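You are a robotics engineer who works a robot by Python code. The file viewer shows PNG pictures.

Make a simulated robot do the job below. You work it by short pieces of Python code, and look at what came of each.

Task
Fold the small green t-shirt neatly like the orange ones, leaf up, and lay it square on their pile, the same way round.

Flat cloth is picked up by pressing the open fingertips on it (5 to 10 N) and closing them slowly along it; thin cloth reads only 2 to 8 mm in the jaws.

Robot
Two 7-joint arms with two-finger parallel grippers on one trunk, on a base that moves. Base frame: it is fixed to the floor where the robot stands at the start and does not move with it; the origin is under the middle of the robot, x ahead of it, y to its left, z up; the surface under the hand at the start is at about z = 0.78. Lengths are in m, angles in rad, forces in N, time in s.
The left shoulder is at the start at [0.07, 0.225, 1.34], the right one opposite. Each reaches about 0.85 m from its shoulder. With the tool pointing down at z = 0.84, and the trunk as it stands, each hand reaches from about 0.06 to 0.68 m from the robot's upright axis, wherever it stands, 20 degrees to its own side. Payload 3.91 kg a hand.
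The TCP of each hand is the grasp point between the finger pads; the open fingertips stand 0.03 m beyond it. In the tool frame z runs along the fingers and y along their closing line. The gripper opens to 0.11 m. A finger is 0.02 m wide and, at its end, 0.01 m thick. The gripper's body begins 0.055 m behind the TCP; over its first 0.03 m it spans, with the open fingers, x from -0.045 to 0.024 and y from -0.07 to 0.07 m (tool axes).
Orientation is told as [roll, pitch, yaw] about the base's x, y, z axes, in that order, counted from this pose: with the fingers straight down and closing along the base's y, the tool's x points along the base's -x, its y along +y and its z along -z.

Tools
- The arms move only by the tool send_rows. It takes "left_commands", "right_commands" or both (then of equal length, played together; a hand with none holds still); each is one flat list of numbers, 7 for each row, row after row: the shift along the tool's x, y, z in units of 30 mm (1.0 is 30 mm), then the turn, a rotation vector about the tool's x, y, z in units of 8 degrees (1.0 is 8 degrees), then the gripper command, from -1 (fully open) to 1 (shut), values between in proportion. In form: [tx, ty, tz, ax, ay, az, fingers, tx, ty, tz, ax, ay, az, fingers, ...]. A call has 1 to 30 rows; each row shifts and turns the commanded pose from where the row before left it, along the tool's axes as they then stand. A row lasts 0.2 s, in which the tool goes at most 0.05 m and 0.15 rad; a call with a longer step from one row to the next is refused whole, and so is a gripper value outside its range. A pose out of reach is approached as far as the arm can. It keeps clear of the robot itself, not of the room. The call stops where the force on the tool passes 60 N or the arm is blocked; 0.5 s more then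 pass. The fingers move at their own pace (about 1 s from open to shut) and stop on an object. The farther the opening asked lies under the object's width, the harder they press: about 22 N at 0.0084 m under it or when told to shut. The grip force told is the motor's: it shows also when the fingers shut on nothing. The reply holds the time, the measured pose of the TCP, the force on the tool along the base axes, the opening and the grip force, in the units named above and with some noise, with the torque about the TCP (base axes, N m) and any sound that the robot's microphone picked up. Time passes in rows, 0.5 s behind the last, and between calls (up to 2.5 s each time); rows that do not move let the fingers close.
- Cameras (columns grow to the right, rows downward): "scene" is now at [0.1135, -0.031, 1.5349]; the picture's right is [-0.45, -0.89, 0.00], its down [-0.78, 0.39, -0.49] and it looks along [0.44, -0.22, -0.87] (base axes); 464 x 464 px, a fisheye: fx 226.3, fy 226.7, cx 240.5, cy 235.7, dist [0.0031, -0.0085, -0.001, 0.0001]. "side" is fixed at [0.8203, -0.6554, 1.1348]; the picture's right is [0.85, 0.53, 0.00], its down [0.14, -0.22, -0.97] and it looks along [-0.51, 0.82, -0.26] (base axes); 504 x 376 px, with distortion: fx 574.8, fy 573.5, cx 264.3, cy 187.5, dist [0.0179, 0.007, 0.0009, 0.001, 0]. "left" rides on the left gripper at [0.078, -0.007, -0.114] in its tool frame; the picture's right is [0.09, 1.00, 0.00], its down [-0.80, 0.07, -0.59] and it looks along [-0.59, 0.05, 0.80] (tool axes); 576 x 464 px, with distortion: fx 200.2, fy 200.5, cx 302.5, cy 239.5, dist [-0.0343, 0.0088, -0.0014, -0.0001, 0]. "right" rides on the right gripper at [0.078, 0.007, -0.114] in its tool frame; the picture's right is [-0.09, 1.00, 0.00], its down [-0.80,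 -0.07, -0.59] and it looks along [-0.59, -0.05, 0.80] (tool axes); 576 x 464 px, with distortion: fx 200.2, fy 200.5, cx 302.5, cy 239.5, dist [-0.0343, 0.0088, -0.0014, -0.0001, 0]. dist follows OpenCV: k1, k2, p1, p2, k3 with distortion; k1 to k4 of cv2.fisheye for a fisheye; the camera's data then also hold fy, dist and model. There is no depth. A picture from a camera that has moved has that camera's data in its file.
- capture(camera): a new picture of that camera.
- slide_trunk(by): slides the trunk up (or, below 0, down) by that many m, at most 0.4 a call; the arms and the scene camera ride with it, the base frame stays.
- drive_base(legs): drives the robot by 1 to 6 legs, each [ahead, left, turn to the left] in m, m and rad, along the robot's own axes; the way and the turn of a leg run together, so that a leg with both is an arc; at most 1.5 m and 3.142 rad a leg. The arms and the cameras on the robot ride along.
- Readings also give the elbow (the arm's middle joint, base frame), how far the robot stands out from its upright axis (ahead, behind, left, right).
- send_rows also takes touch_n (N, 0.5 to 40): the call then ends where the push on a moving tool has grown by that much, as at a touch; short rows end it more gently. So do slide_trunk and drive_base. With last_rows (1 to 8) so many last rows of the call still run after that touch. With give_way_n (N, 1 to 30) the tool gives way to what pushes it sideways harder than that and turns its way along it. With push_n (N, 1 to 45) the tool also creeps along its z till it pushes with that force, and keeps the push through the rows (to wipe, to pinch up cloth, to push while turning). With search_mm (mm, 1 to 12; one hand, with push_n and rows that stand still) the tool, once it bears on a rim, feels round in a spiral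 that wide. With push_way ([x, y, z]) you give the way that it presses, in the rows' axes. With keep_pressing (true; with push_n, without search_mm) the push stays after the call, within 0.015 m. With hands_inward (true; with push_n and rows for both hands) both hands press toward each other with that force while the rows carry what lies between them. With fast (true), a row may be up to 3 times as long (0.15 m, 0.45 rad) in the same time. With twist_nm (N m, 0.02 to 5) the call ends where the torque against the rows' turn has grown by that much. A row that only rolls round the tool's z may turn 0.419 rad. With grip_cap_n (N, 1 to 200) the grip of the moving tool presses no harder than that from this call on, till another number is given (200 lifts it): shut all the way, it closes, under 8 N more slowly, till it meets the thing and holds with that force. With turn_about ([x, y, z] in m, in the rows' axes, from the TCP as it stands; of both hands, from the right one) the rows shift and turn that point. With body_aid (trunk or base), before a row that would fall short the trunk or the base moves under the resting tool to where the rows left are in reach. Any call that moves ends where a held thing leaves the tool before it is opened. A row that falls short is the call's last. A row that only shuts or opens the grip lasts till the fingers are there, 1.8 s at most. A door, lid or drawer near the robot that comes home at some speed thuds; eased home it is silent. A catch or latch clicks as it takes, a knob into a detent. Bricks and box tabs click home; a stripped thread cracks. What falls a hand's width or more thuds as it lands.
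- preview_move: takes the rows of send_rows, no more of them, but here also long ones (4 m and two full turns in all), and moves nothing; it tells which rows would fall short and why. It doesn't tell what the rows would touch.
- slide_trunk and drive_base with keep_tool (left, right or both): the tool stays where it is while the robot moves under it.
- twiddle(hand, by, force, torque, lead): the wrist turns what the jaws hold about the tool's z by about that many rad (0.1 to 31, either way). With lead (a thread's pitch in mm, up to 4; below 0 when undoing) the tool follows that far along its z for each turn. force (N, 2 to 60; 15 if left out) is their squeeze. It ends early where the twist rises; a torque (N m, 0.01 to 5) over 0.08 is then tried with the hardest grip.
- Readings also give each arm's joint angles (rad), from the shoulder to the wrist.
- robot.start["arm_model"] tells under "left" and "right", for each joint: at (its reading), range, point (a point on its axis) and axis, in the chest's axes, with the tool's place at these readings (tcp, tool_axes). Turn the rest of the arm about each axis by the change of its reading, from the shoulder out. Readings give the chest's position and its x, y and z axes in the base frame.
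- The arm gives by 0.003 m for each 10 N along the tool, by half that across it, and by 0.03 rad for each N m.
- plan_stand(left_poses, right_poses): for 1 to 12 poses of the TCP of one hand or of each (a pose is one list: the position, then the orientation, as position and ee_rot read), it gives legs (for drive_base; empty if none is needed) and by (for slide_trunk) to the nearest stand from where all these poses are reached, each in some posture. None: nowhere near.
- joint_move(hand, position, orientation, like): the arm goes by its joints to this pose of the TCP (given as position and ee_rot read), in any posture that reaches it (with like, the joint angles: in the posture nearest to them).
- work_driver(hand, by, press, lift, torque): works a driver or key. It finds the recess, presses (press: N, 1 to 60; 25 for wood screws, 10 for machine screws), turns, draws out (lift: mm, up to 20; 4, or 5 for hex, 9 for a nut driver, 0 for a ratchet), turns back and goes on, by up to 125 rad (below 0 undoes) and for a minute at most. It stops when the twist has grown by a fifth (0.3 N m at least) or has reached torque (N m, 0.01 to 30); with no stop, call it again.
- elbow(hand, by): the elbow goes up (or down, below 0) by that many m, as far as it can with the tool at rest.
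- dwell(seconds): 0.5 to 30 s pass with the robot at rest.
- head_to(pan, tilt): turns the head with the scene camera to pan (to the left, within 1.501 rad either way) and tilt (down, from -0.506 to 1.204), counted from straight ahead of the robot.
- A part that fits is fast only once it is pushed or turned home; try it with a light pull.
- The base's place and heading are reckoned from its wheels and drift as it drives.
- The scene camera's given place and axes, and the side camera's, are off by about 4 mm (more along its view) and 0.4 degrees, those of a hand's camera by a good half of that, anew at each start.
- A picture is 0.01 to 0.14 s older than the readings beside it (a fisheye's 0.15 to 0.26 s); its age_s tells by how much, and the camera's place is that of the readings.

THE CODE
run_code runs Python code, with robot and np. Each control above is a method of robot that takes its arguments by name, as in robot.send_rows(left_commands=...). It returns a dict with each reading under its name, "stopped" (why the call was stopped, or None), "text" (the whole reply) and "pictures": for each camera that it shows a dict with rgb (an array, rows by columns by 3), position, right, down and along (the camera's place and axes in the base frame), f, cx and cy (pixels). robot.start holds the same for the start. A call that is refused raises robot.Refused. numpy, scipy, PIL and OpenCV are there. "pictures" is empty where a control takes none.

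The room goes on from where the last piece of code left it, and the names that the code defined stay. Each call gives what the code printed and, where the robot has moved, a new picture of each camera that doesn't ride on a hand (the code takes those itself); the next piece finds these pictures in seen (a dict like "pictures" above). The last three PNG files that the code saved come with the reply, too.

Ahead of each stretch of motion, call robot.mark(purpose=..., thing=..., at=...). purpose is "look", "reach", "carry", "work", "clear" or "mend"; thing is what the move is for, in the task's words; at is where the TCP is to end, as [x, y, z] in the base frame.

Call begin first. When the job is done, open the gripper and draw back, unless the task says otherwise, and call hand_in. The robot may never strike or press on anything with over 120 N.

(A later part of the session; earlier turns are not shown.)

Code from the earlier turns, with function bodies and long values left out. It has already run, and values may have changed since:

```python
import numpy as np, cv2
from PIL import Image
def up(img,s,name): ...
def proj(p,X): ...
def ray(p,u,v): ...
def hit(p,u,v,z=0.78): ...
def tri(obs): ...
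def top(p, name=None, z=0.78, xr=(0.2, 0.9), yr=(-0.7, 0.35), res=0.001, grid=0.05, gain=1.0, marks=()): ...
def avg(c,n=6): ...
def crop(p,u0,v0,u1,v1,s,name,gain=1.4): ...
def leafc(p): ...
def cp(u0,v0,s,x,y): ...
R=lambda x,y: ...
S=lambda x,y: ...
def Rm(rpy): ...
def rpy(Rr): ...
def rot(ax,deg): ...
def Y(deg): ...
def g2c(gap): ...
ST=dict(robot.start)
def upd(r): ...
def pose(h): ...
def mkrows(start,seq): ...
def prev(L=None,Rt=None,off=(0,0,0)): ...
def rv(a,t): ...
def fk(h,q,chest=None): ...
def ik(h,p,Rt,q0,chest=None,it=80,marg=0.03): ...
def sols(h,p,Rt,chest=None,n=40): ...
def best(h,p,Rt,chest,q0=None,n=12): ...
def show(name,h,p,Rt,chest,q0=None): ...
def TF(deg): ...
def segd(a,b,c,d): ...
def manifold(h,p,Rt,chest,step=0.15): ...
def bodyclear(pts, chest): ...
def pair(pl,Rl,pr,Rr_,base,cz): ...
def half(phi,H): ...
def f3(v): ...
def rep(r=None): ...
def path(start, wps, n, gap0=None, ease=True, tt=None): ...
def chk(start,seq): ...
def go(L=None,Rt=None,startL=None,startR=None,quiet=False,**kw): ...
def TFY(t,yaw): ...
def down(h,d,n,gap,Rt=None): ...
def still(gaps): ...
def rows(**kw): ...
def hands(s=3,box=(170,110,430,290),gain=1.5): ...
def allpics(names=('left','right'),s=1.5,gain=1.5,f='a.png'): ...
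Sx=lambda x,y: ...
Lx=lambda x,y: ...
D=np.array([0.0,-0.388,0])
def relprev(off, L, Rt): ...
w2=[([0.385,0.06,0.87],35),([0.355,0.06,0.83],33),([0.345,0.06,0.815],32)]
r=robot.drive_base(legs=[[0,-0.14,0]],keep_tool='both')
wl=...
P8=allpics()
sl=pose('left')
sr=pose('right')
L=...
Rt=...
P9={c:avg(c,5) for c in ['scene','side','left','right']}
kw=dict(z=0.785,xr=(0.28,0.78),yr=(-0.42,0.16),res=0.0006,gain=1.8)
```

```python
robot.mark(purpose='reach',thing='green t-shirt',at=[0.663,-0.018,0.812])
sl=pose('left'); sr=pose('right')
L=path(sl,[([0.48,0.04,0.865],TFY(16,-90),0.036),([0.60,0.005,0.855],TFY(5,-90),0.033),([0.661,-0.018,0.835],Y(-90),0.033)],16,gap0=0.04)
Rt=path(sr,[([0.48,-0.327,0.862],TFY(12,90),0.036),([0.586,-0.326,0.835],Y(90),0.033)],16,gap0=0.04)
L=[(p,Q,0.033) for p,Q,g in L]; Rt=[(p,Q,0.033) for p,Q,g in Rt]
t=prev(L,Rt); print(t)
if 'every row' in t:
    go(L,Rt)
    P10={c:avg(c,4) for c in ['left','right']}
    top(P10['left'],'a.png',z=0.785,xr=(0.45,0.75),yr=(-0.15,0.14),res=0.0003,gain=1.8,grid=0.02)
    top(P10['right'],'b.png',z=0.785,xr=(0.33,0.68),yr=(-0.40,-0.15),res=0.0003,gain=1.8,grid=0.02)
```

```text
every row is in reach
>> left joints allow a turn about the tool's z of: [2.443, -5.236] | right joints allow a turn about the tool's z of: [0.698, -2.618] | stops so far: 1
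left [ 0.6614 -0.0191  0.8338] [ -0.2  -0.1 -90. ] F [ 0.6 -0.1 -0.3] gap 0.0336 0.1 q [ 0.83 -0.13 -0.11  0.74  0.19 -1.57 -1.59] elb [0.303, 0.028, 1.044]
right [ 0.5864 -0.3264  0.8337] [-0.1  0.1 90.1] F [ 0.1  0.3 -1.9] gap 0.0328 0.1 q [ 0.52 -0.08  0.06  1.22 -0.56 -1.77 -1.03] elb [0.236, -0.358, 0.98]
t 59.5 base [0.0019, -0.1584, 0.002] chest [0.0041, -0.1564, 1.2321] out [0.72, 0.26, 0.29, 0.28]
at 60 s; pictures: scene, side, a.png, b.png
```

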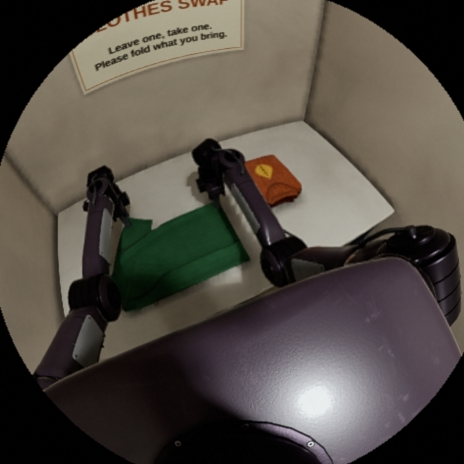

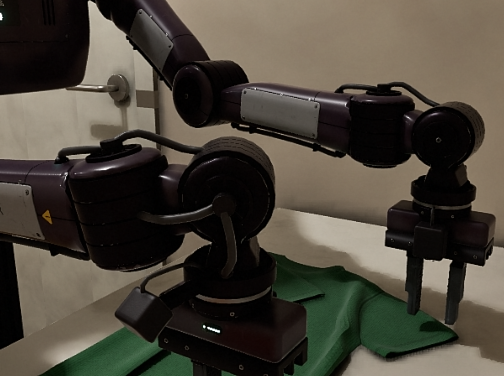

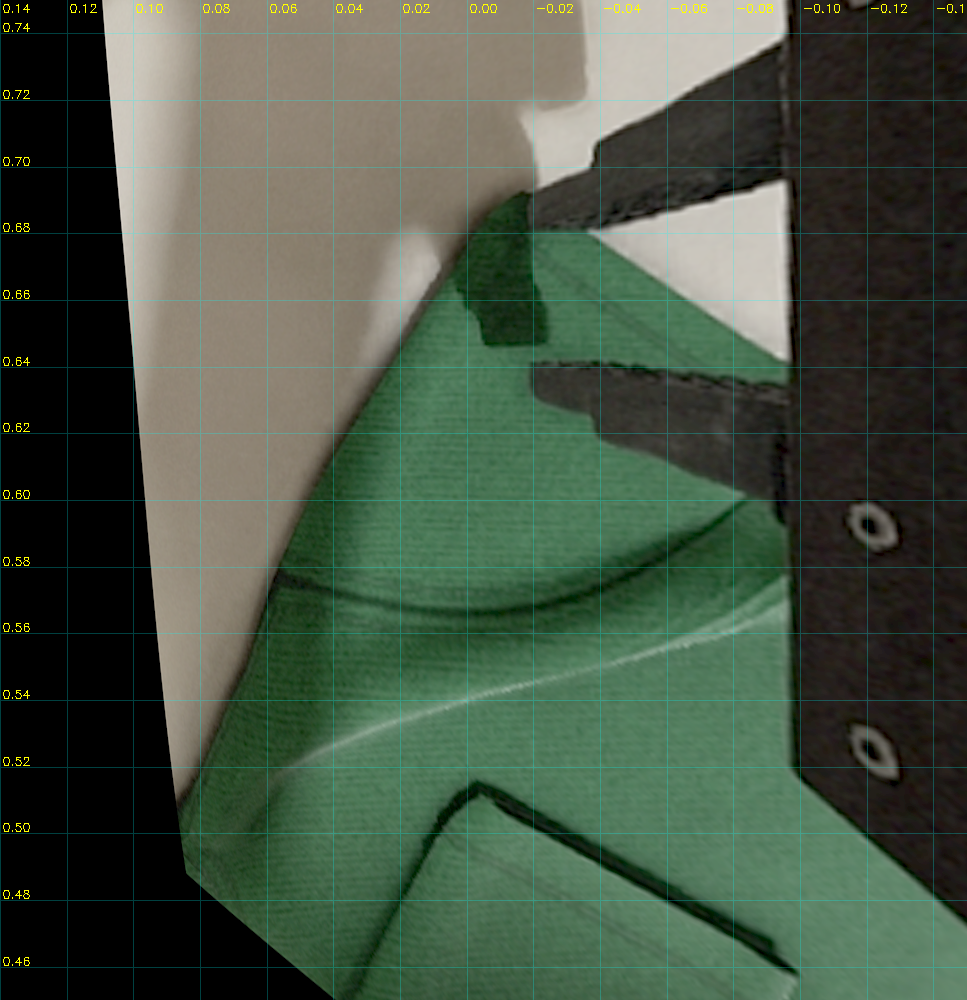

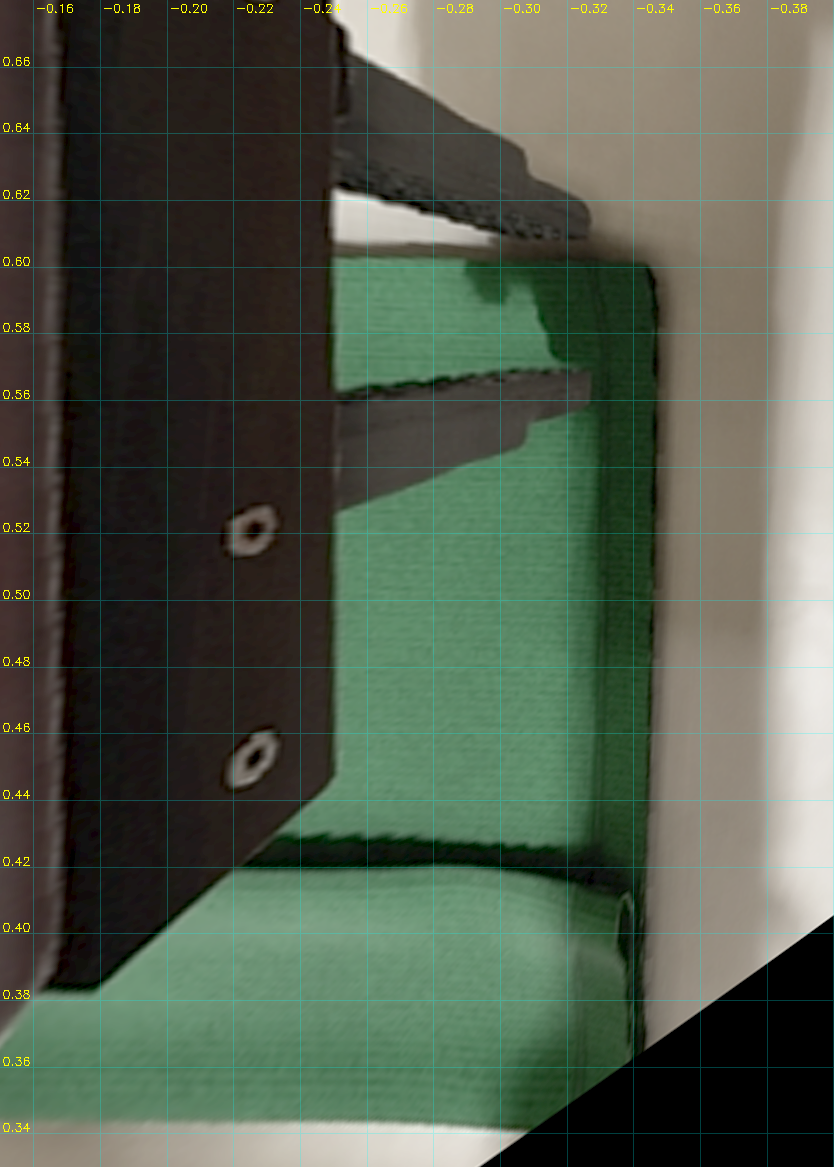

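```python
sl=pose('left'); sr=pose('right')
def desc(s,xy,Q,gap,zt=0.806,n=8):
    out=[]
    for i in range(n):
        f=min(1,(i+1)/3); out.append((np.array([s[0][0]+(xy[0]-s[0][0])*f,s[0][1]+(xy[1]-s[0][1])*f,s[0][2]+(zt-s[0][2])*(i+1)/n]),Q,gap))
    return out
go(desc(sl,(0.662,-0.020),Y(-90),0.033),desc(sr,(0.5805,-0.330),Y(90),0.033),touch_n=5)
robot.mark(purpose='work',thing='green t-shirt',at=[0.648,-0.020,0.812])
def pinchseq(s,g0,dirv,gs,hold=2):
    out=[(s[0],s[1],g0)]*hold
    for g in gs: out.append((s[0]+np.array(dirv,float)*(g0-max(g,0.004))/2,s[1],g))
    return out
gs=[0.028,0.023,0.018,0.013,0,0,0]
go(pinchseq(pose('left'),0.033,[-1,0,0],gs),pinchseq(pose('right'),0.033,[-1,0,0],gs),push_n=7)
P11=hands()
```

```text
>> left joints allow a turn about the tool's z of: [2.269, -5.236] | right joints allow a turn about the tool's z of: [0.873, -2.793] | stops so far: 1 | stopped in row 8 (left hand): the force on the tool changed by as much as was asked; the commanded pose now lies on the row's line, as far along as the tool got
STOPPED stopped in row 8 (left hand): the force on the tool changed by as much as was asked; the commanded pose now lies on the row's line, as far along as the tool got
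left [ 0.6624 -0.0201  0.8134] [ -0.2  -0.1 -90. ] F [ 1.  -0.4  2.3] gap 0.0336 0.0 q [ 0.85 -0.13 -0.1   0.65  0.17 -1.5  -1.58] elb [0.3069, 0.027, 1.048]
right [ 0.5803 -0.3303  0.813 ] [ 0.4 -0.1 90.1] F [-0.6 -0.1 -0.2] gap 0.0328 0.0 q [ 0.5  -0.07  0.05  1.2  -0.56 -1.72 -1.03] elb [0.23, -0.363, 0.976]
t 61.6 base [0.0019, -0.1584, 0.002] chest [0.0037, -0.1565, 1.232] out [0.72, 0.26, 0.29, 0.28]
>> left joints allow a turn about the tool's z of: [2.618, -5.411] | right joints allow a turn about the tool's z of: [0.873, -2.793] | stops so far: 1
left [ 0.6477 -0.02    0.8127] [  0.1   0.3 -90. ] F [ 2.8 -0.2  6.5] gap 0.005 3.4 q [ 0.76 -0.12 -0.13  0.78  0.18 -1.55 -1.58] elb [0.29, 0.029, 1.028]
right [ 0.568  -0.3298  0.8124] [-0.1 -0.2 89.8] F [ 2.1 -0.8  6.9] gap 0.0042 22.1 q [ 0.45 -0.07  0.06  1.27 -0.57 -1.73 -1.02] elb [0.218, -0.361, 0.969]
t 63.6 base [0.002, -0.1584, 0.002] chest [0.0028, -0.1563, 1.2321] out [0.7, 0.26, 0.29, 0.28]
at 64 s; pictures: scene, side, a.png
```

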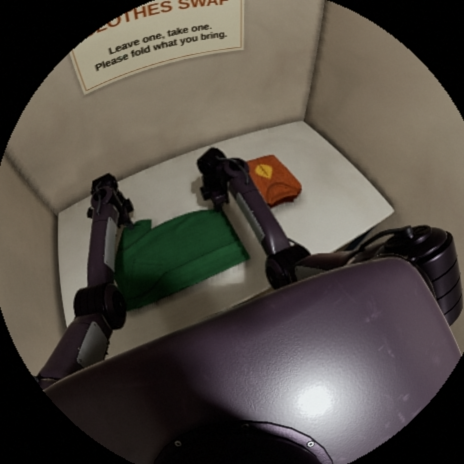

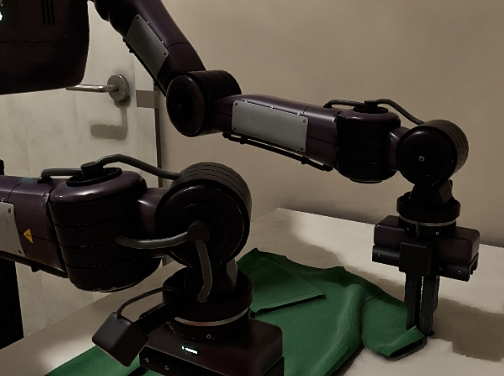

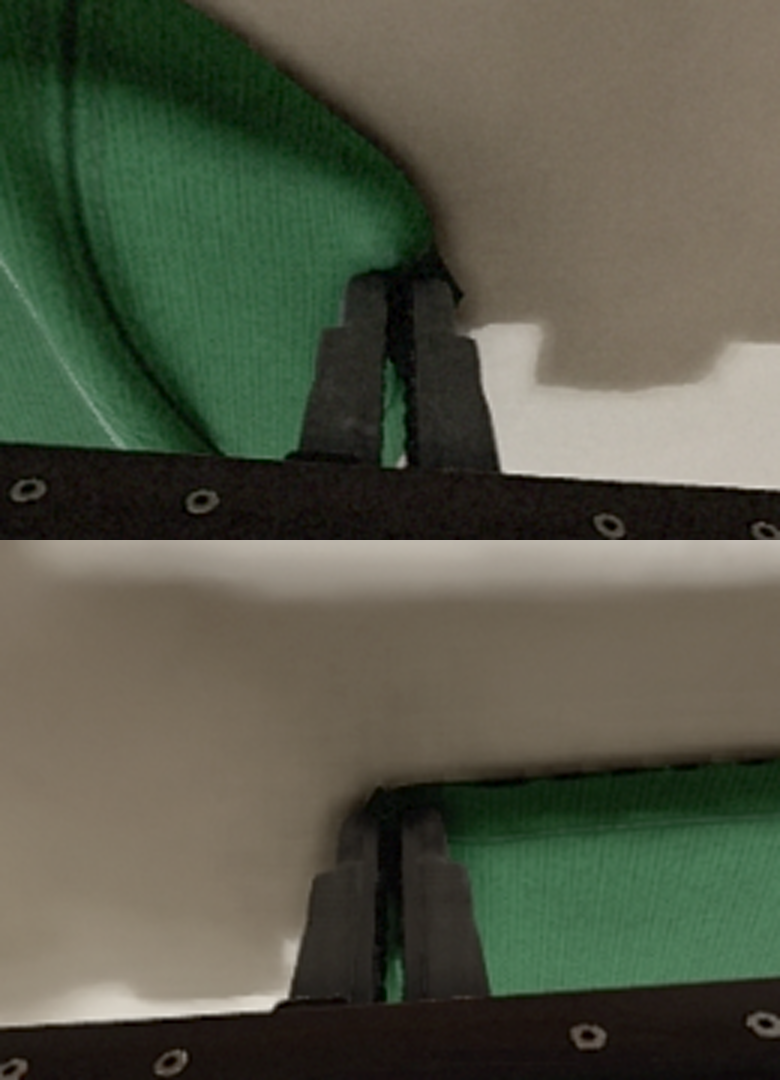

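```python
def tcp_from_tip(tip,Q): return np.array(tip,float)-0.03*Q[:,2]
def arc2(th):
    f=th/np.pi; tl=18*f; tr=25*f
    Ql=TFY(tl,-90); Qr=TFY(tr,90)
    a=[0.534+0.114*np.cos(th),-0.020,0.7827+0.078*np.sin(th)+0.023*f]
    b=[0.536+0.032*np.cos(th),-0.330-0.002*np.sin(th/2),0.7825+0.024*np.sin(th)+0.017*f]
    return (tcp_from_tip(a,Ql),Ql,0),(tcp_from_tip(b,Qr),Qr,0)
robot.mark(purpose='work',thing='green t-shirt',at=list(arc2(np.pi)[0][0]))
A=[arc2(t) for t in np.pi*np.array([0.03,0.08,0.14,0.2,0.26,0.32,0.38,0.44,0.5,0.55,0.6,0.64])]
B=[arc2(t) for t in np.pi*np.array([0.68,0.73,0.78,0.83,0.88,0.93,0.97,1.0])]
print(prev([a[0] for a in A+B],[a[1] for a in A+B]))
go([a[0] for a in A],[a[1] for a in A])
P12={c:avg(c,3) for c in ['scene','side']}
crop(P12['scene'],70,160,290,330,5,'a.png',1.8); crop(P12['side'],0,140,504,376,2.6,'b.png',2.0)
```

```text
every row is in reach
>> left joints allow a turn about the tool's z of: [1.92, -0.873] | right joints allow a turn about the tool's z of: [5.411, -2.618] | stops so far: 1
left [ 0.4787 -0.019   0.8955] [ 11.3  -0.3 -90.1] F [2.8 0.  0.3] gap 0.0048 2.6 q [ 0.14  0.1  -0.35  1.94  0.28 -1.86 -1.48] elb [0.131, 0.092, 0.936]
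right [ 0.5121 -0.3316  0.8395] [-15.4  -0.1  89.9] F [ 0.3 -0.8 -2.2] gap 0.0039 21.6 q [ 0.12 -0.03  0.01  1.76 -0.65 -1.62 -0.94] elb [0.125, -0.372, 0.934]
t 66.5 base [0.0019, -0.1584, 0.002] chest [0.0023, -0.1563, 1.2318] out [0.55, 0.26, 0.31, 0.28]
at 67 s; pictures: scene, side, a.png, b.png
```

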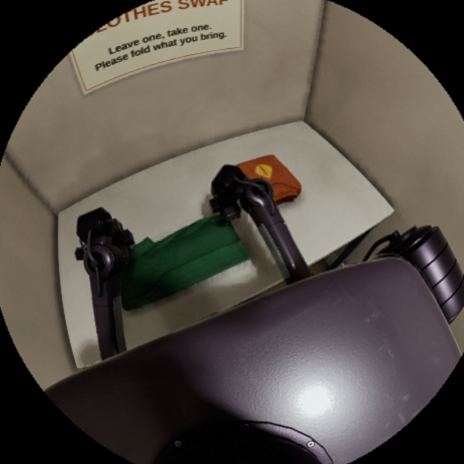

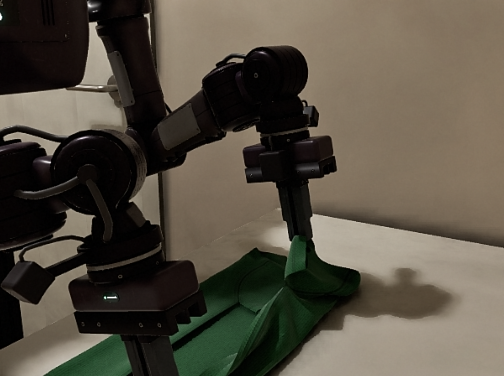

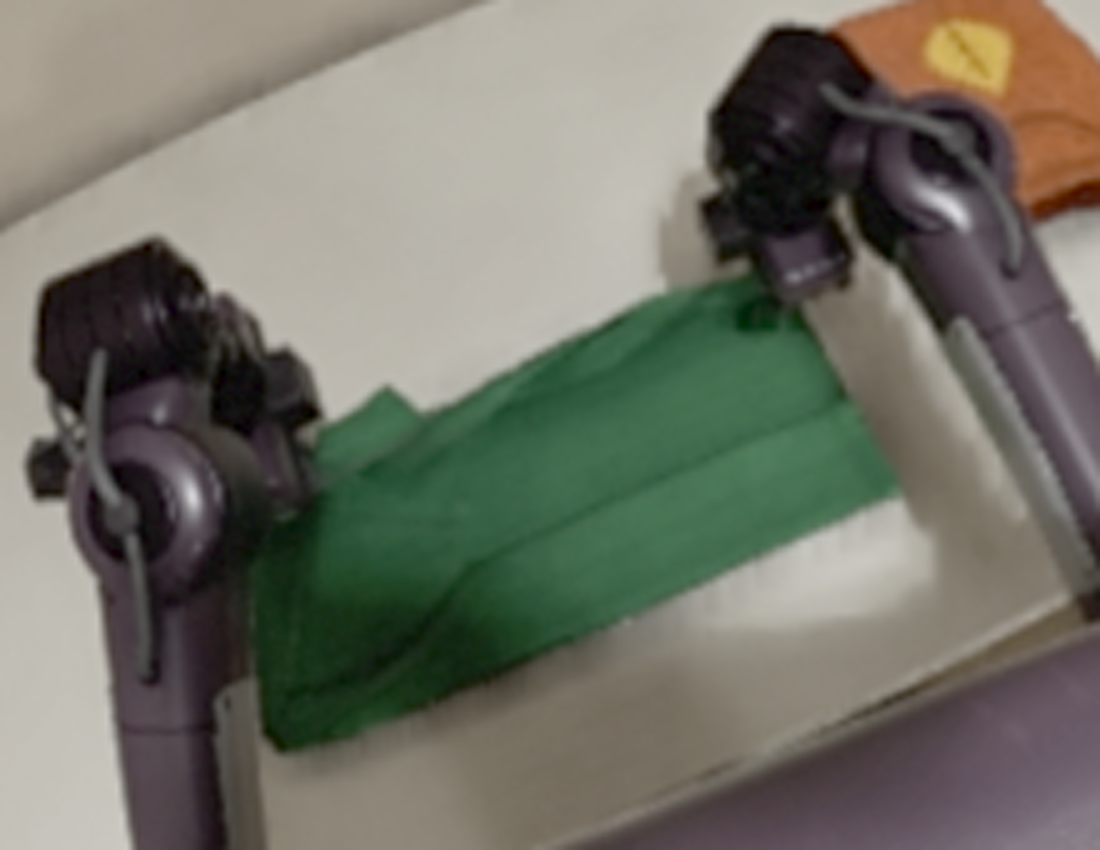

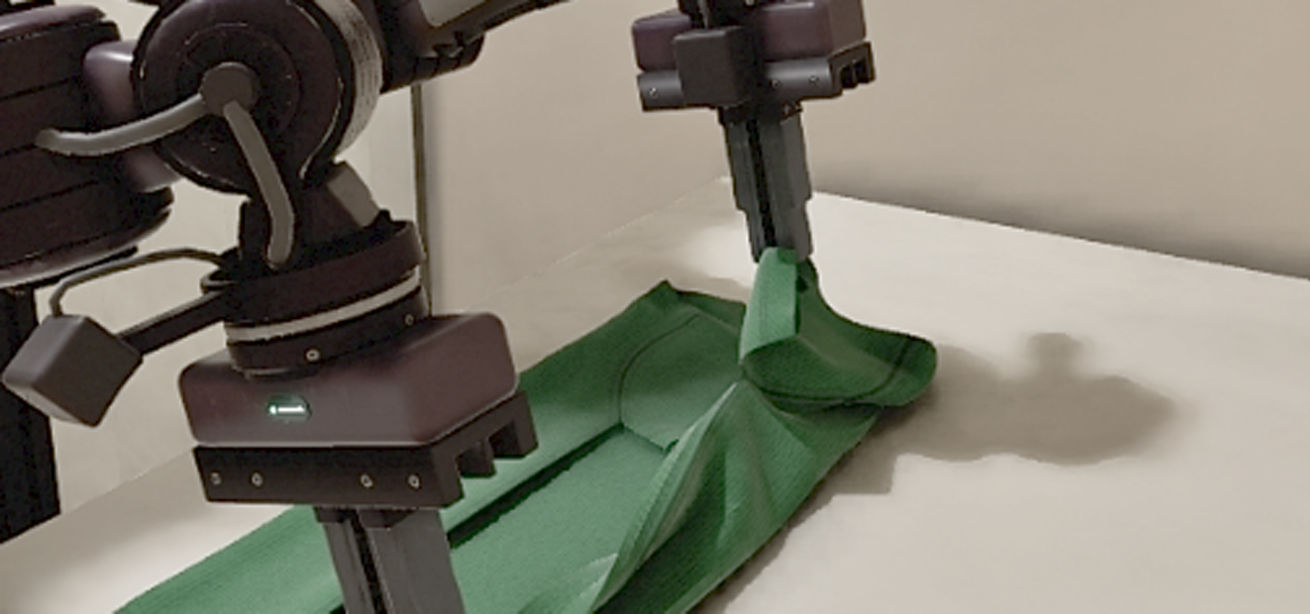

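```python
go([a[0] for a in B[:4]],[a[1] for a in B[:4]])
if ST['left_elbow'][1]<0.18 and not ST['stopped']:
    go([a[0] for a in B[4:]],[a[1] for a in B[4:]])
P12={c:avg(c,3) for c in ['scene','side','left','right']}
crop(P12['scene'],70,160,290,330,5,'a.png',1.8); crop(P12['side'],0,140,504,376,2.6,'b.png',2.0)
Image.fromarray(np.vstack([crop(P12[c],100,90,500,290,2.8,None,1.8) for c in ('left','right')])).save('c.png')
```

```text
>> left joints allow a turn about the tool's z of: [2.269, -0.873] | right joints allow a turn about the tool's z of: [5.76, -2.967] | stops so far: 1
left [ 0.4287 -0.0202  0.869 ] [ 15.    0.1 -90. ] F [ 0.8 -0.4 -1.5] gap 0.0048 1.8 q [-0.06  0.21 -0.43  2.1   0.3  -1.72 -1.4 ] elb [0.071, 0.122, 0.934]
right [ 0.498  -0.333   0.8366] [-21.1   0.1  90.3] F [-0.3 -0.3 -3.7] gap 0.0039 21.8 q [ 0.02  0.07 -0.06  1.86 -0.63 -1.49 -0.87] elb [0.096, -0.401, 0.931]
t 68.6 base [0.0019, -0.1584, 0.002] chest [0.0022, -0.1564, 1.2318] out [0.53, 0.26, 0.34, 0.3]
>> left joints allow a turn about the tool's z of: [2.793, -5.061] | right joints allow a turn about the tool's z of: [3.316, -3.665] | stops so far: 1
left [ 0.4105 -0.0195  0.8346] [ 17.9  -0.1 -90. ] F [ 1.5 -0.1  0.6] gap 0.0045 2.6 q [-0.18  0.25 -0.45  2.1   0.3  -1.56 -1.36] elb [0.037, 0.135, 0.939]
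right [ 0.4906 -0.3316  0.8274] [-24.8   0.   89.8] F [-0.5  0.7 -1.5] gap 0.0039 21.9 q [-0.03  0.2  -0.15  1.9  -0.57 -1.38 -0.79] elb [0.081, -0.437, 0.934]
t 70.1 base [0.0019, -0.1584, 0.002] chest [0.0019, -0.1564, 1.2318] out [0.52, 0.26, 0.36, 0.34]
at 70 s; pictures: scene, side, a.png, b.png, c.png
```

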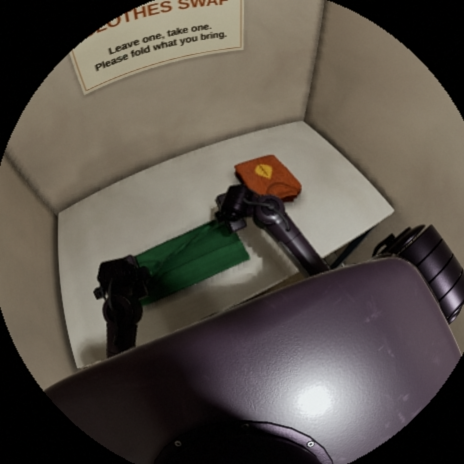

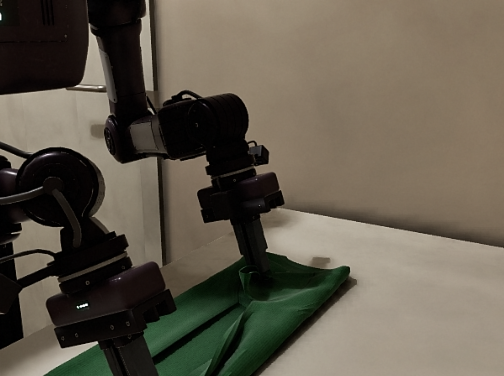

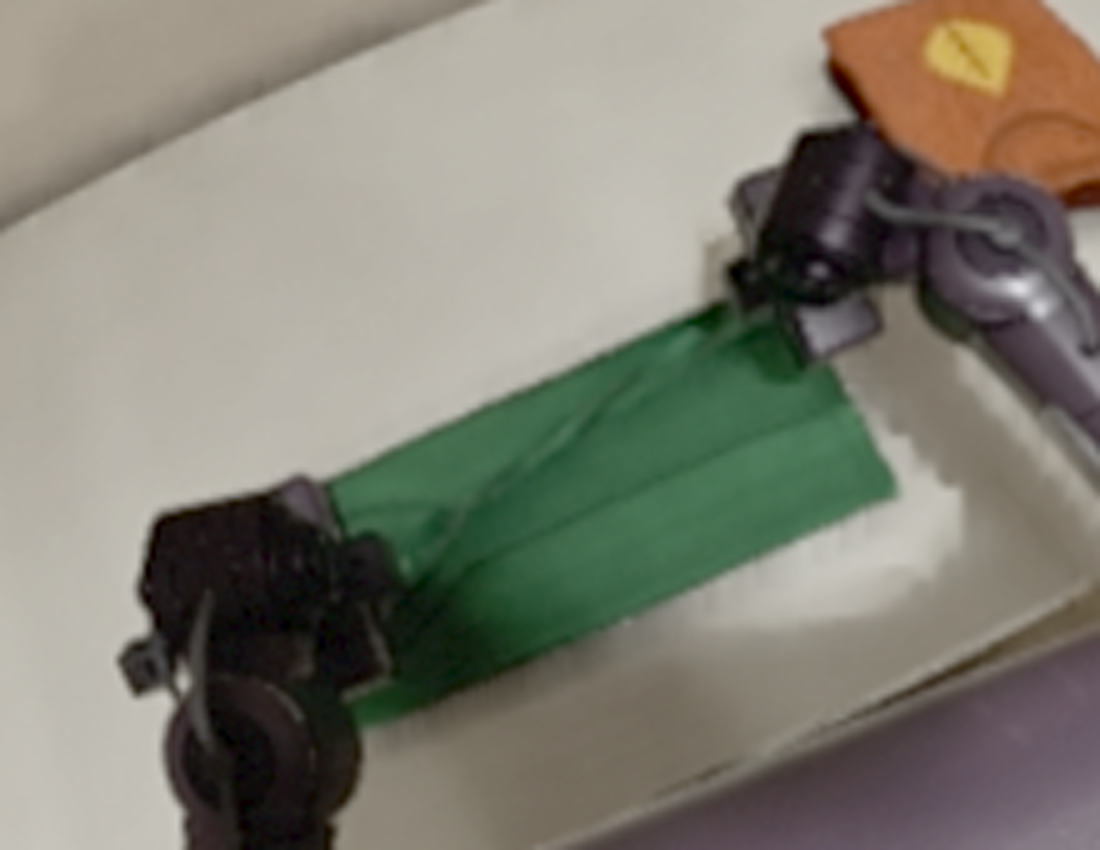

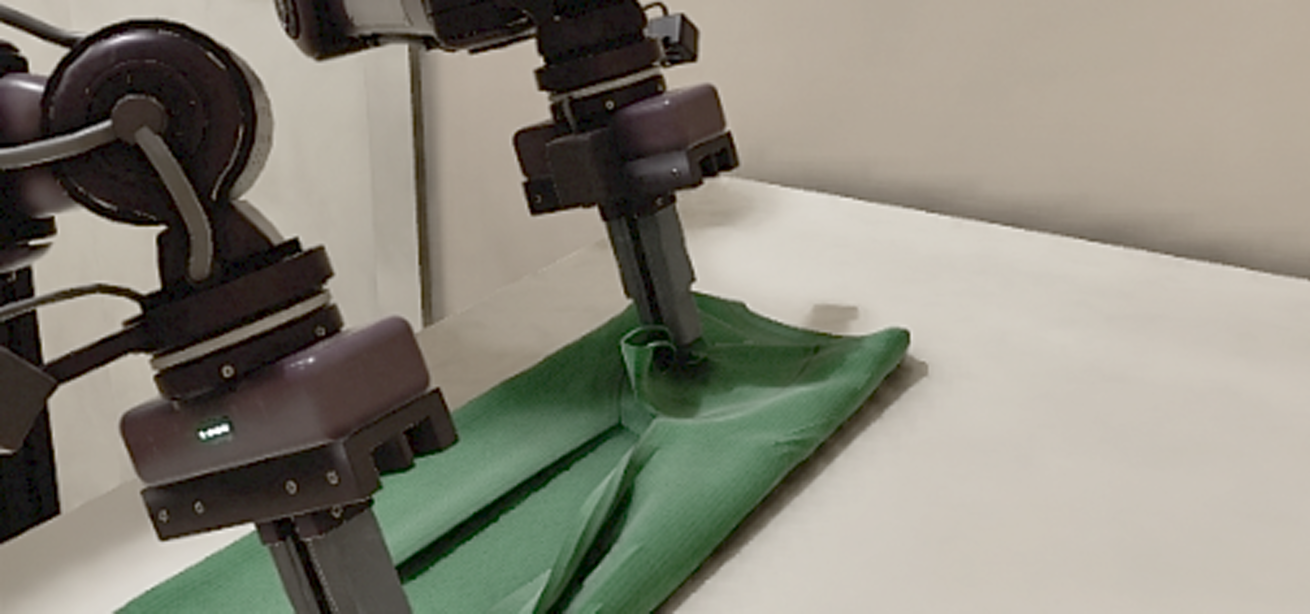

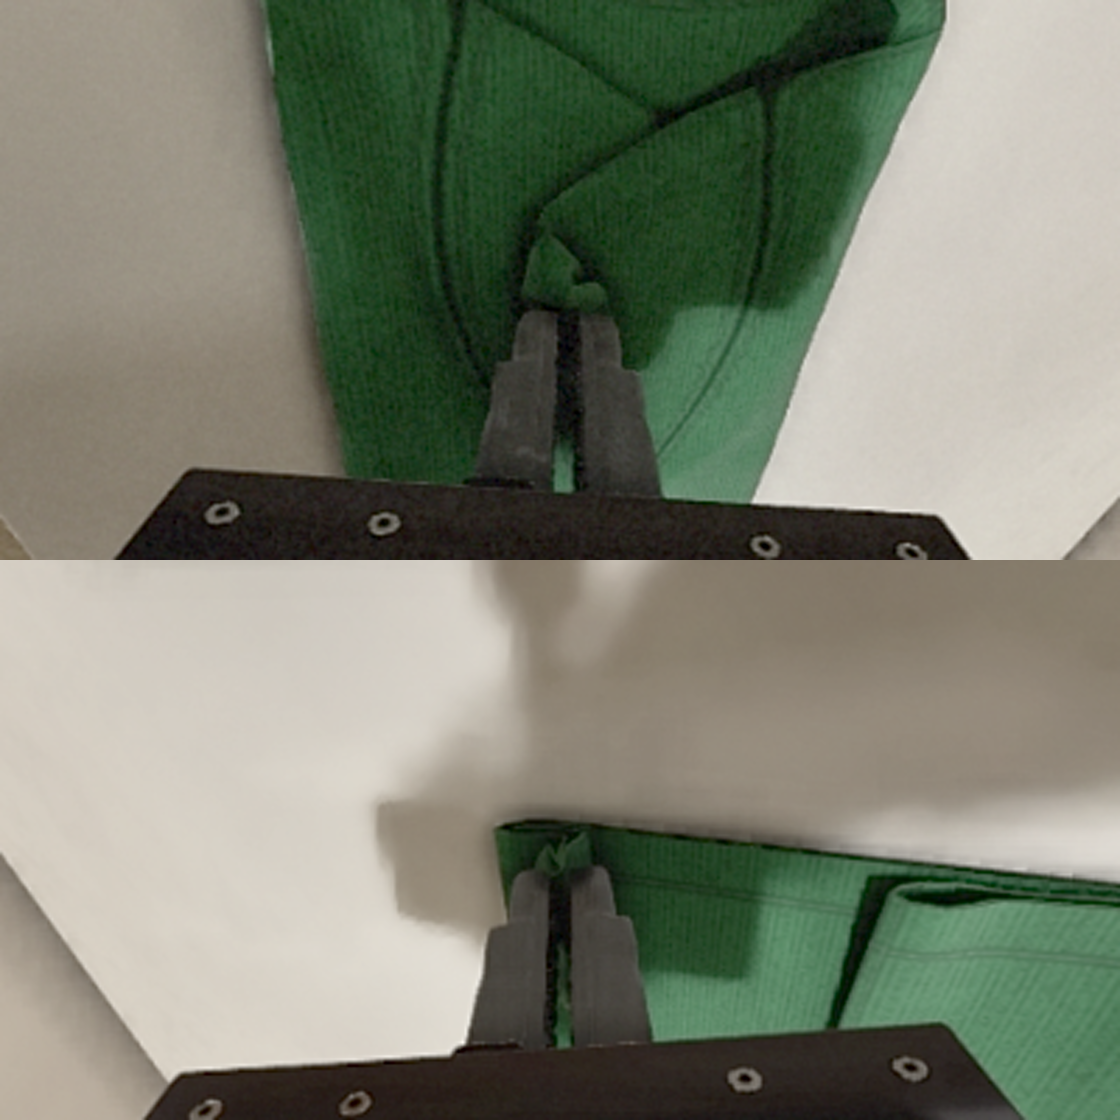

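```python
kw=dict(z=0.788,xr=(0.30,0.60),yr=(-0.40,0.14),res=0.0005,gain=1.8,grid=0.02)
top(P12['scene'],'a.png',**kw); top(P12['left'],'b.png',**kw); top(P12['right'],'c.png',**kw)
```

```text
at 70 s; pictures: a.png, b.png, c.png
```

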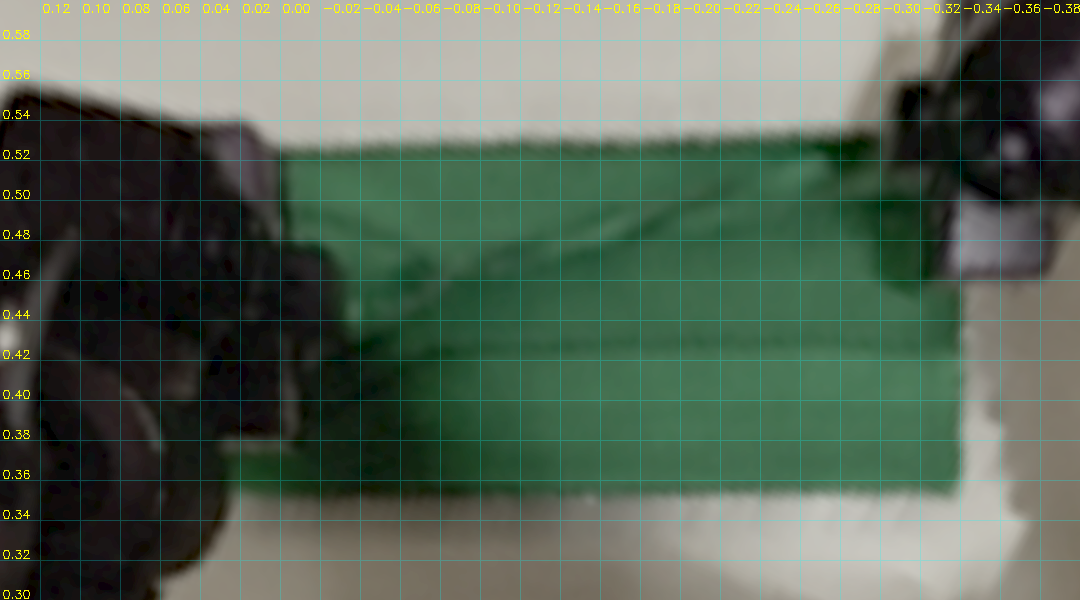

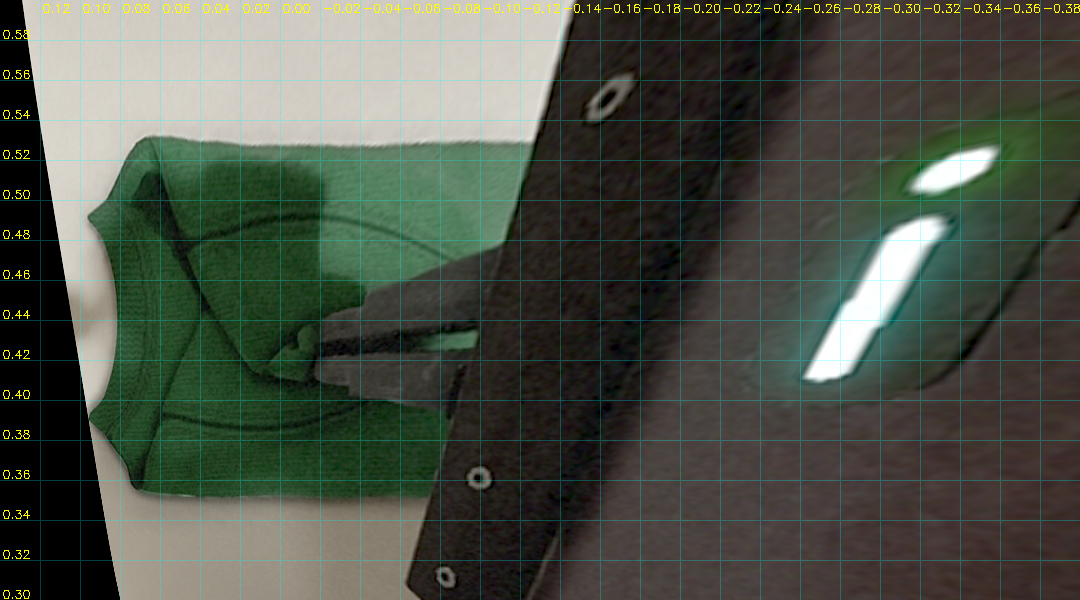

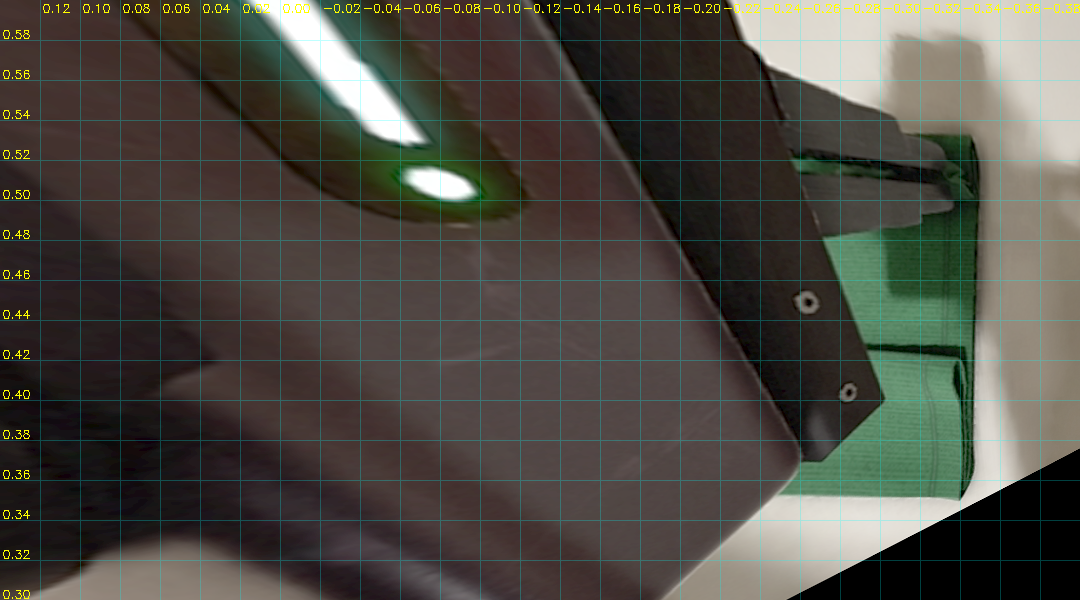

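```python
robot.mark(purpose='clear',thing='green t-shirt',at=[0.372,-0.02,0.87])
sl=pose('left'); sr=pose('right')
L=[(sl[0],sl[1],0.022)]*3+path(sl,[([0.395,-0.020,0.833],TFY(12,-90),0.022),([0.376,-0.020,0.834],TFY(8,-90),0.022),([0.372,-0.018,0.868],TFY(10,-90),0.022)],12,tt=[0,1,2,3.3])
Rt=[(sr[0],sr[1],0.022)]*3+path(sr,[([0.476,-0.3315,0.827],TFY(10,90),0.022),([0.455,-0.3315,0.827],TFY(2,90),0.022),([0.45,-0.333,0.868],TFY(0,90),0.022)],12,tt=[0,1,2,3.3])
t=prev(L,Rt); print(t)
if 'every row' in t:
    go(L,Rt)
    P13={c:avg(c,4) for c in ['scene','side','left','right']}
    crop(P13['scene'],70,160,290,330,5,'a.png',1.8); crop(P13['side'],0,140,504,376,2.6,'b.png',2.0)
    Image.fromarray(np.hstack([top(P13[c],z=0.79,xr=(0.30,0.60),yr=yr,res=0.0004,gain=1.8,grid=0.02) for c,yr in (('left',(-0.14,0.14)),('right',(-0.40,-0.18)))])).save('c.png')
```

```text
every row is in reach
>> left joints allow a turn about the tool's z of: [2.094, -0.698] | right joints allow a turn about the tool's z of: [0.524, 0.0] | stops so far: 1
left [ 0.3719 -0.0185  0.8677] [  9.9   0.  -90. ] F [ 0.   1.3 -0.8] gap 0.0216 0.1 q [-0.17  0.27 -0.46  2.22  0.33 -1.8  -1.37] elb [0.038, 0.14, 0.94]
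right [ 0.4499 -0.333   0.8677] [ 0.  -0.1 90. ] F [ 0.1  0.1 -0.7] gap 0.0221 0.0 q [ 0.08 -0.16  0.04  1.89 -0.41 -1.99 -1.22] elb [0.114, -0.334, 0.937]
t 74.1 base [0.0019, -0.1584, 0.002] chest [0.0019, -0.1561, 1.2325] out [0.51, 0.26, 0.36, 0.29]
at 75 s; pictures: scene, side, a.png, b.png, c.png
```

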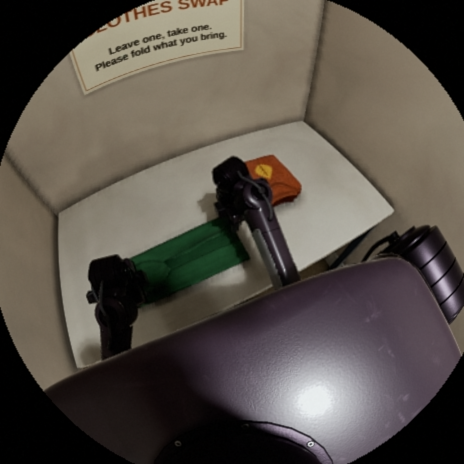

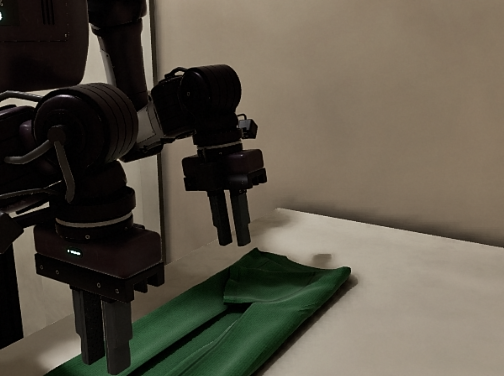

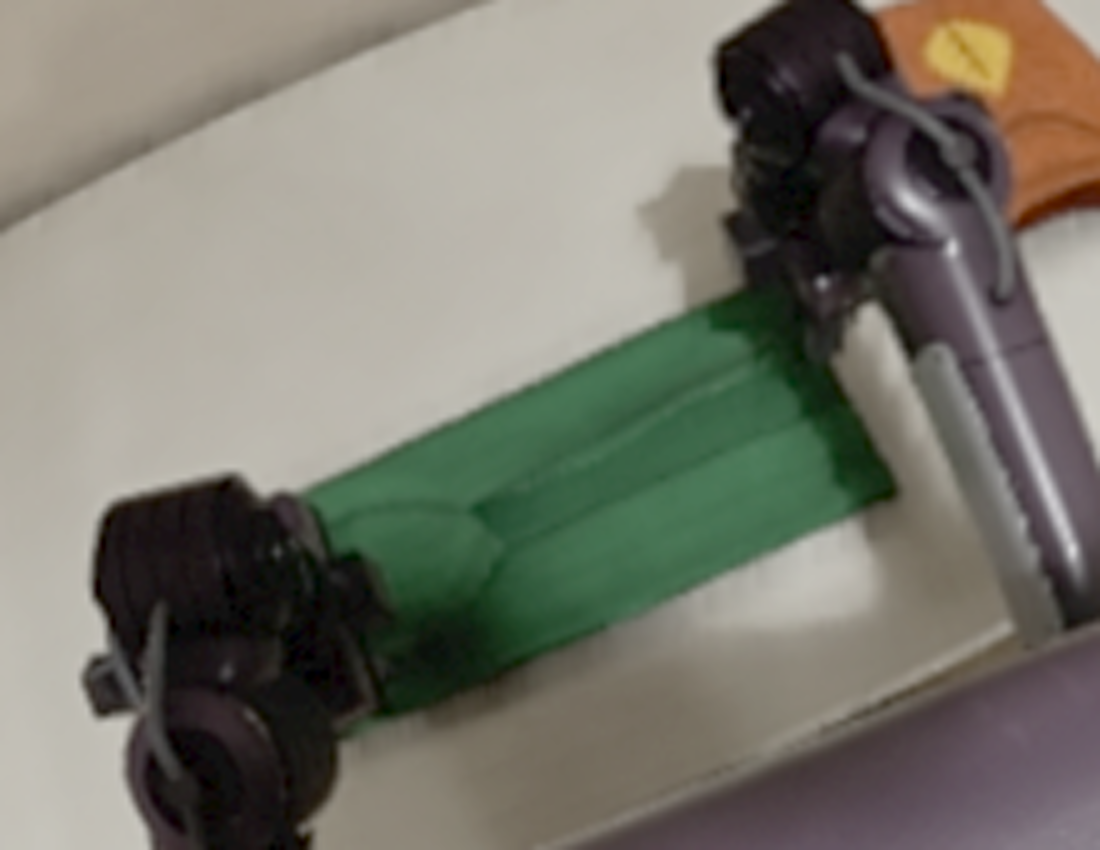

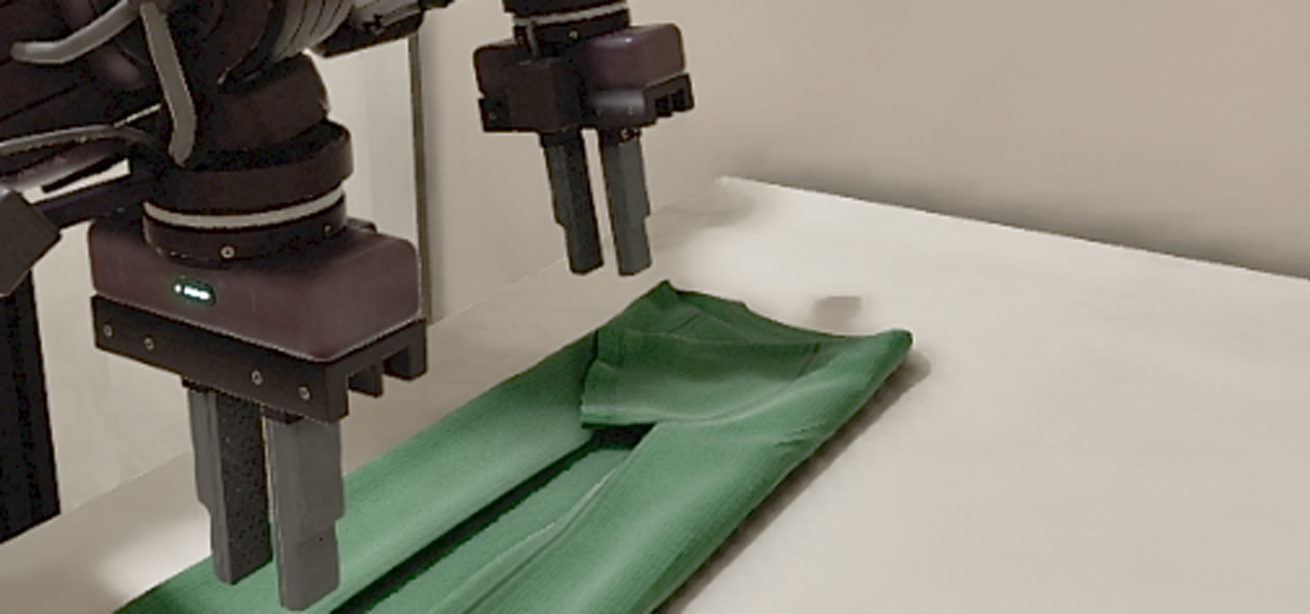

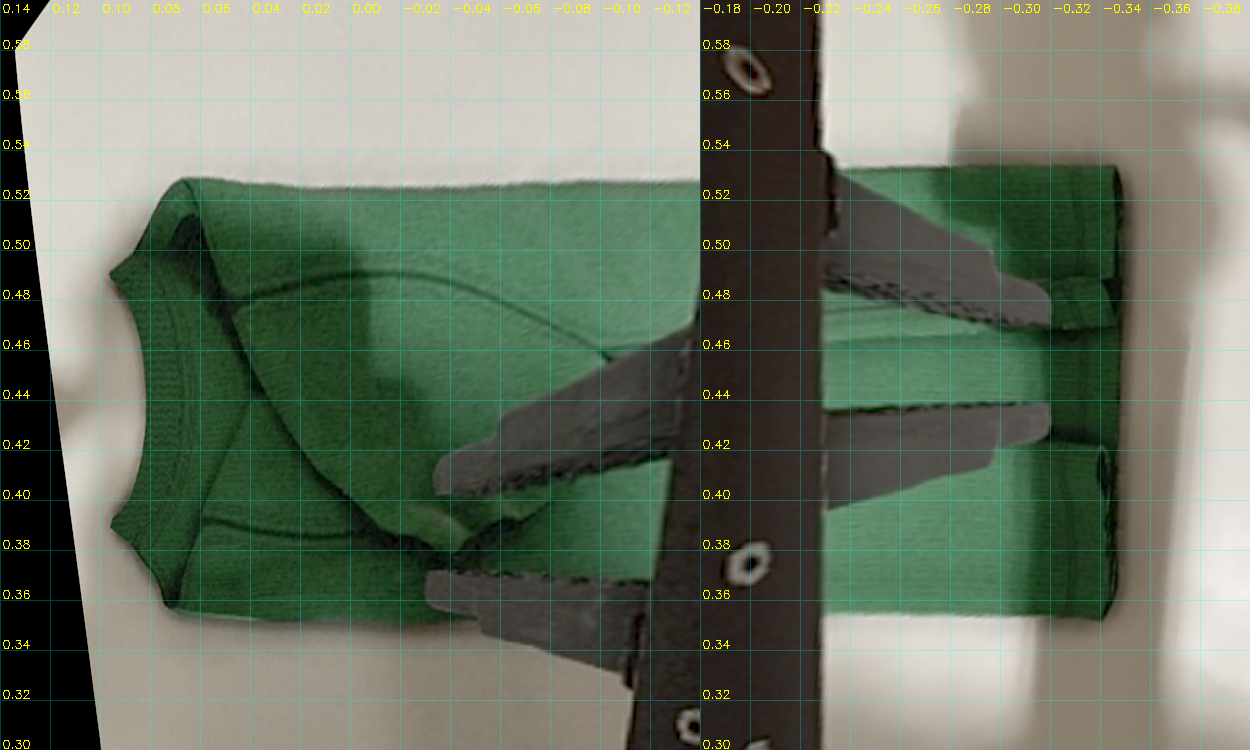

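```python
def world2cur(base,cz):
    # maps a world target for a future stand to the equivalent target for the present stand
    bx,by,bt=ST['robot x, y, heading']; Bc=rot([0,0,1],np.degrees(bt)); oc=np.array([bx,by,ST['chest position'][2]])
    B=rot([0,0,1],base[2]); o=np.array([base[0],base[1],cz])
    return lambda p,Q,g=0.04:(Bc@B.T@(np.array(p)-o)+oc,Bc@B.T@Q,g)
def elbmax(h,p,Q,base,cz):
    B=rot([0,0,1],base[2]); o=np.array([base[0],base[1],0]); ch=np.array([0.003,0,cz])
    M=manifold(h,B.T@(np.array(p)-o),B.T@Q,ch)
    if not M: return None
    e=[(B@fk(h,q,ch)[2][3]+o)[1] for q in M]; j6=[q[5] for q in M]
    return np.round([min(e),max(e),min(j6)],2)
QL=TFY(12,0); QR=TFY(0,180)
for base in [(-0.03,-0.25,30),(-0.03,-0.22,25),(-0.02,-0.28,35),(0,-0.22,20),(0,-0.25,30)]:
  for cz in (1.232,1.28):
    f=world2cur(base,cz); out=[]
    keys=[(0.04,0.85),(0.04,0.815),(-0.04,0.925),(-0.085,0.925),(-0.13,0.83)]
    for y,z in keys[1:]:
        out.append(f3(pair([0.37,y,z],QL,[0.513,y,z],QR,base,cz)))
    t=prev([f([0.37,y,z],QL) for y,z in keys],[f([0.513,y,z],QR) for y,z in keys])
    print(base,cz,out,elbmax('left',[0.37,0.04,0.815],QL,base,cz),t[:260])
```

```text
(-0.03, -0.25, 30) 1.232 [' 0.014', ' 0.008', ' 0.023', ' 0.001'] [-0.02 -0.01 -1.62] left hand would fall short: row 3, 4, 5 (row 3: the arm would meet the robot's body; short by 0.091 m and 0.0 rad; another posture of the arm reaches the last pose; with body_aid the robot looks for a place from which the rows are in reach)
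(-0.03, -0.25, 30) 1.28 [' 0.049', ' 0.024', ' 0.020', ' 0.036'] [-0.08  0.2  -1.47] left hand would fall short: row 3, 4 (row 3: the arm would meet the robot's body; short by 0.045 m and 0.0 rad; another posture of the arm reaches the last pose; with body_aid the robot looks for a place from which the rows are in reach)
(-0.03, -0.22, 25) 1.232 [' 0.025', ' 0.008', ' 0.021', ' 0.005'] [-0.01  0.04 -1.68] left hand would fall short: row 1, 3, 4, 5 (row 1: the arm would meet the robot's body; short by 0.005 m and 0.052 rad; another posture of the arm reaches the last pose; with body_aid the robot looks for a place from which the rows are in reach)
right hand wou
(-0.03, -0.22, 25) 1.28 [' 0.042', ' 0.020', ' 0.015', ' 0.034'] [-0.07  0.23 -1.48] left hand would fall short: row 3 (row 3: the arm would meet the robot's body; short by 0.055 m and 0.0 rad; another posture of the arm reaches the last pose; with body_aid the robot looks for a place from which the rows are in reach)
(-0.02, -0.28, 35) 1.232 [' 0.016', ' 0.025', ' 0.021', '-0.006'] [-0.05 -0.02 -1.59] left hand would fall short: row 3, 4, 5 (row 3: the arm would meet the robot's body; short by 0.078 m and 0.0 rad; another posture of the arm reaches the last pose; with body_aid the robot looks for a place from which the rows are in reach)
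right hand would fa
(-0.02, -0.28, 35) 1.28 [' 0.054', ' 0.030', ' 0.022', ' 0.035'] [-0.1   0.17 -1.46] left hand would fall short: row 3, 4, 5 (row 3: the arm would meet the robot's body; short by 0.041 m and 0.0 rad; another posture of the arm reaches the last pose; with body_aid the robot looks for a place from which the rows are in reach)
(0, -0.22, 20) 1.232 [' 0.025', ' 0.008', ' 0.013', ' 0.010'] [-0.04  0.08 -1.74] left hand would fall short: row 1, 3, 4, 5 (row 1: the arm would meet the robot's body; short by 0.011 m and 0.192 rad; another posture of the arm reaches the last pose; with body_aid the robot looks for a place from which the rows are in reach)
right hand wou
(0, -0.22, 20) 1.28 [' 0.021', ' 0.013', ' 0.012', ' 0.023'] [-0.08  0.25 -1.48] left hand would fall short: row 3 (row 3: the arm would meet the robot's body; short by 0.045 m and 0.0 rad; another posture of the arm reaches the last pose; with body_aid the robot looks for a place from which the rows are in reach)
right hand would fall sho
(0, -0.25, 30) 1.232 [' 0.026', ' 0.018', ' 0.018', ' 0.014'] [-0.04  0.01 -1.7 ] left hand would fall short: row 3, 4, 5 (row 3: the arm would meet the robot's body; short by 0.101 m and 0.0 rad; another posture of the arm reaches the last pose; with body_aid the robot looks for a place from which the rows are in reach)
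right hand would fa
(0, -0.25, 30) 1.28 [' 0.050', ' 0.025', ' 0.018', ' 0.026'] [-0.09  0.21 -1.48] left hand would fall short: row 3, 4, 5 (row 3: the arm would meet the robot's body; short by 0.05 m and 0.0 rad; another posture of the arm reaches the last pose; with body_aid the robot looks for a place from which the rows are in reach)
at 75 s; pictures: scene, side
```

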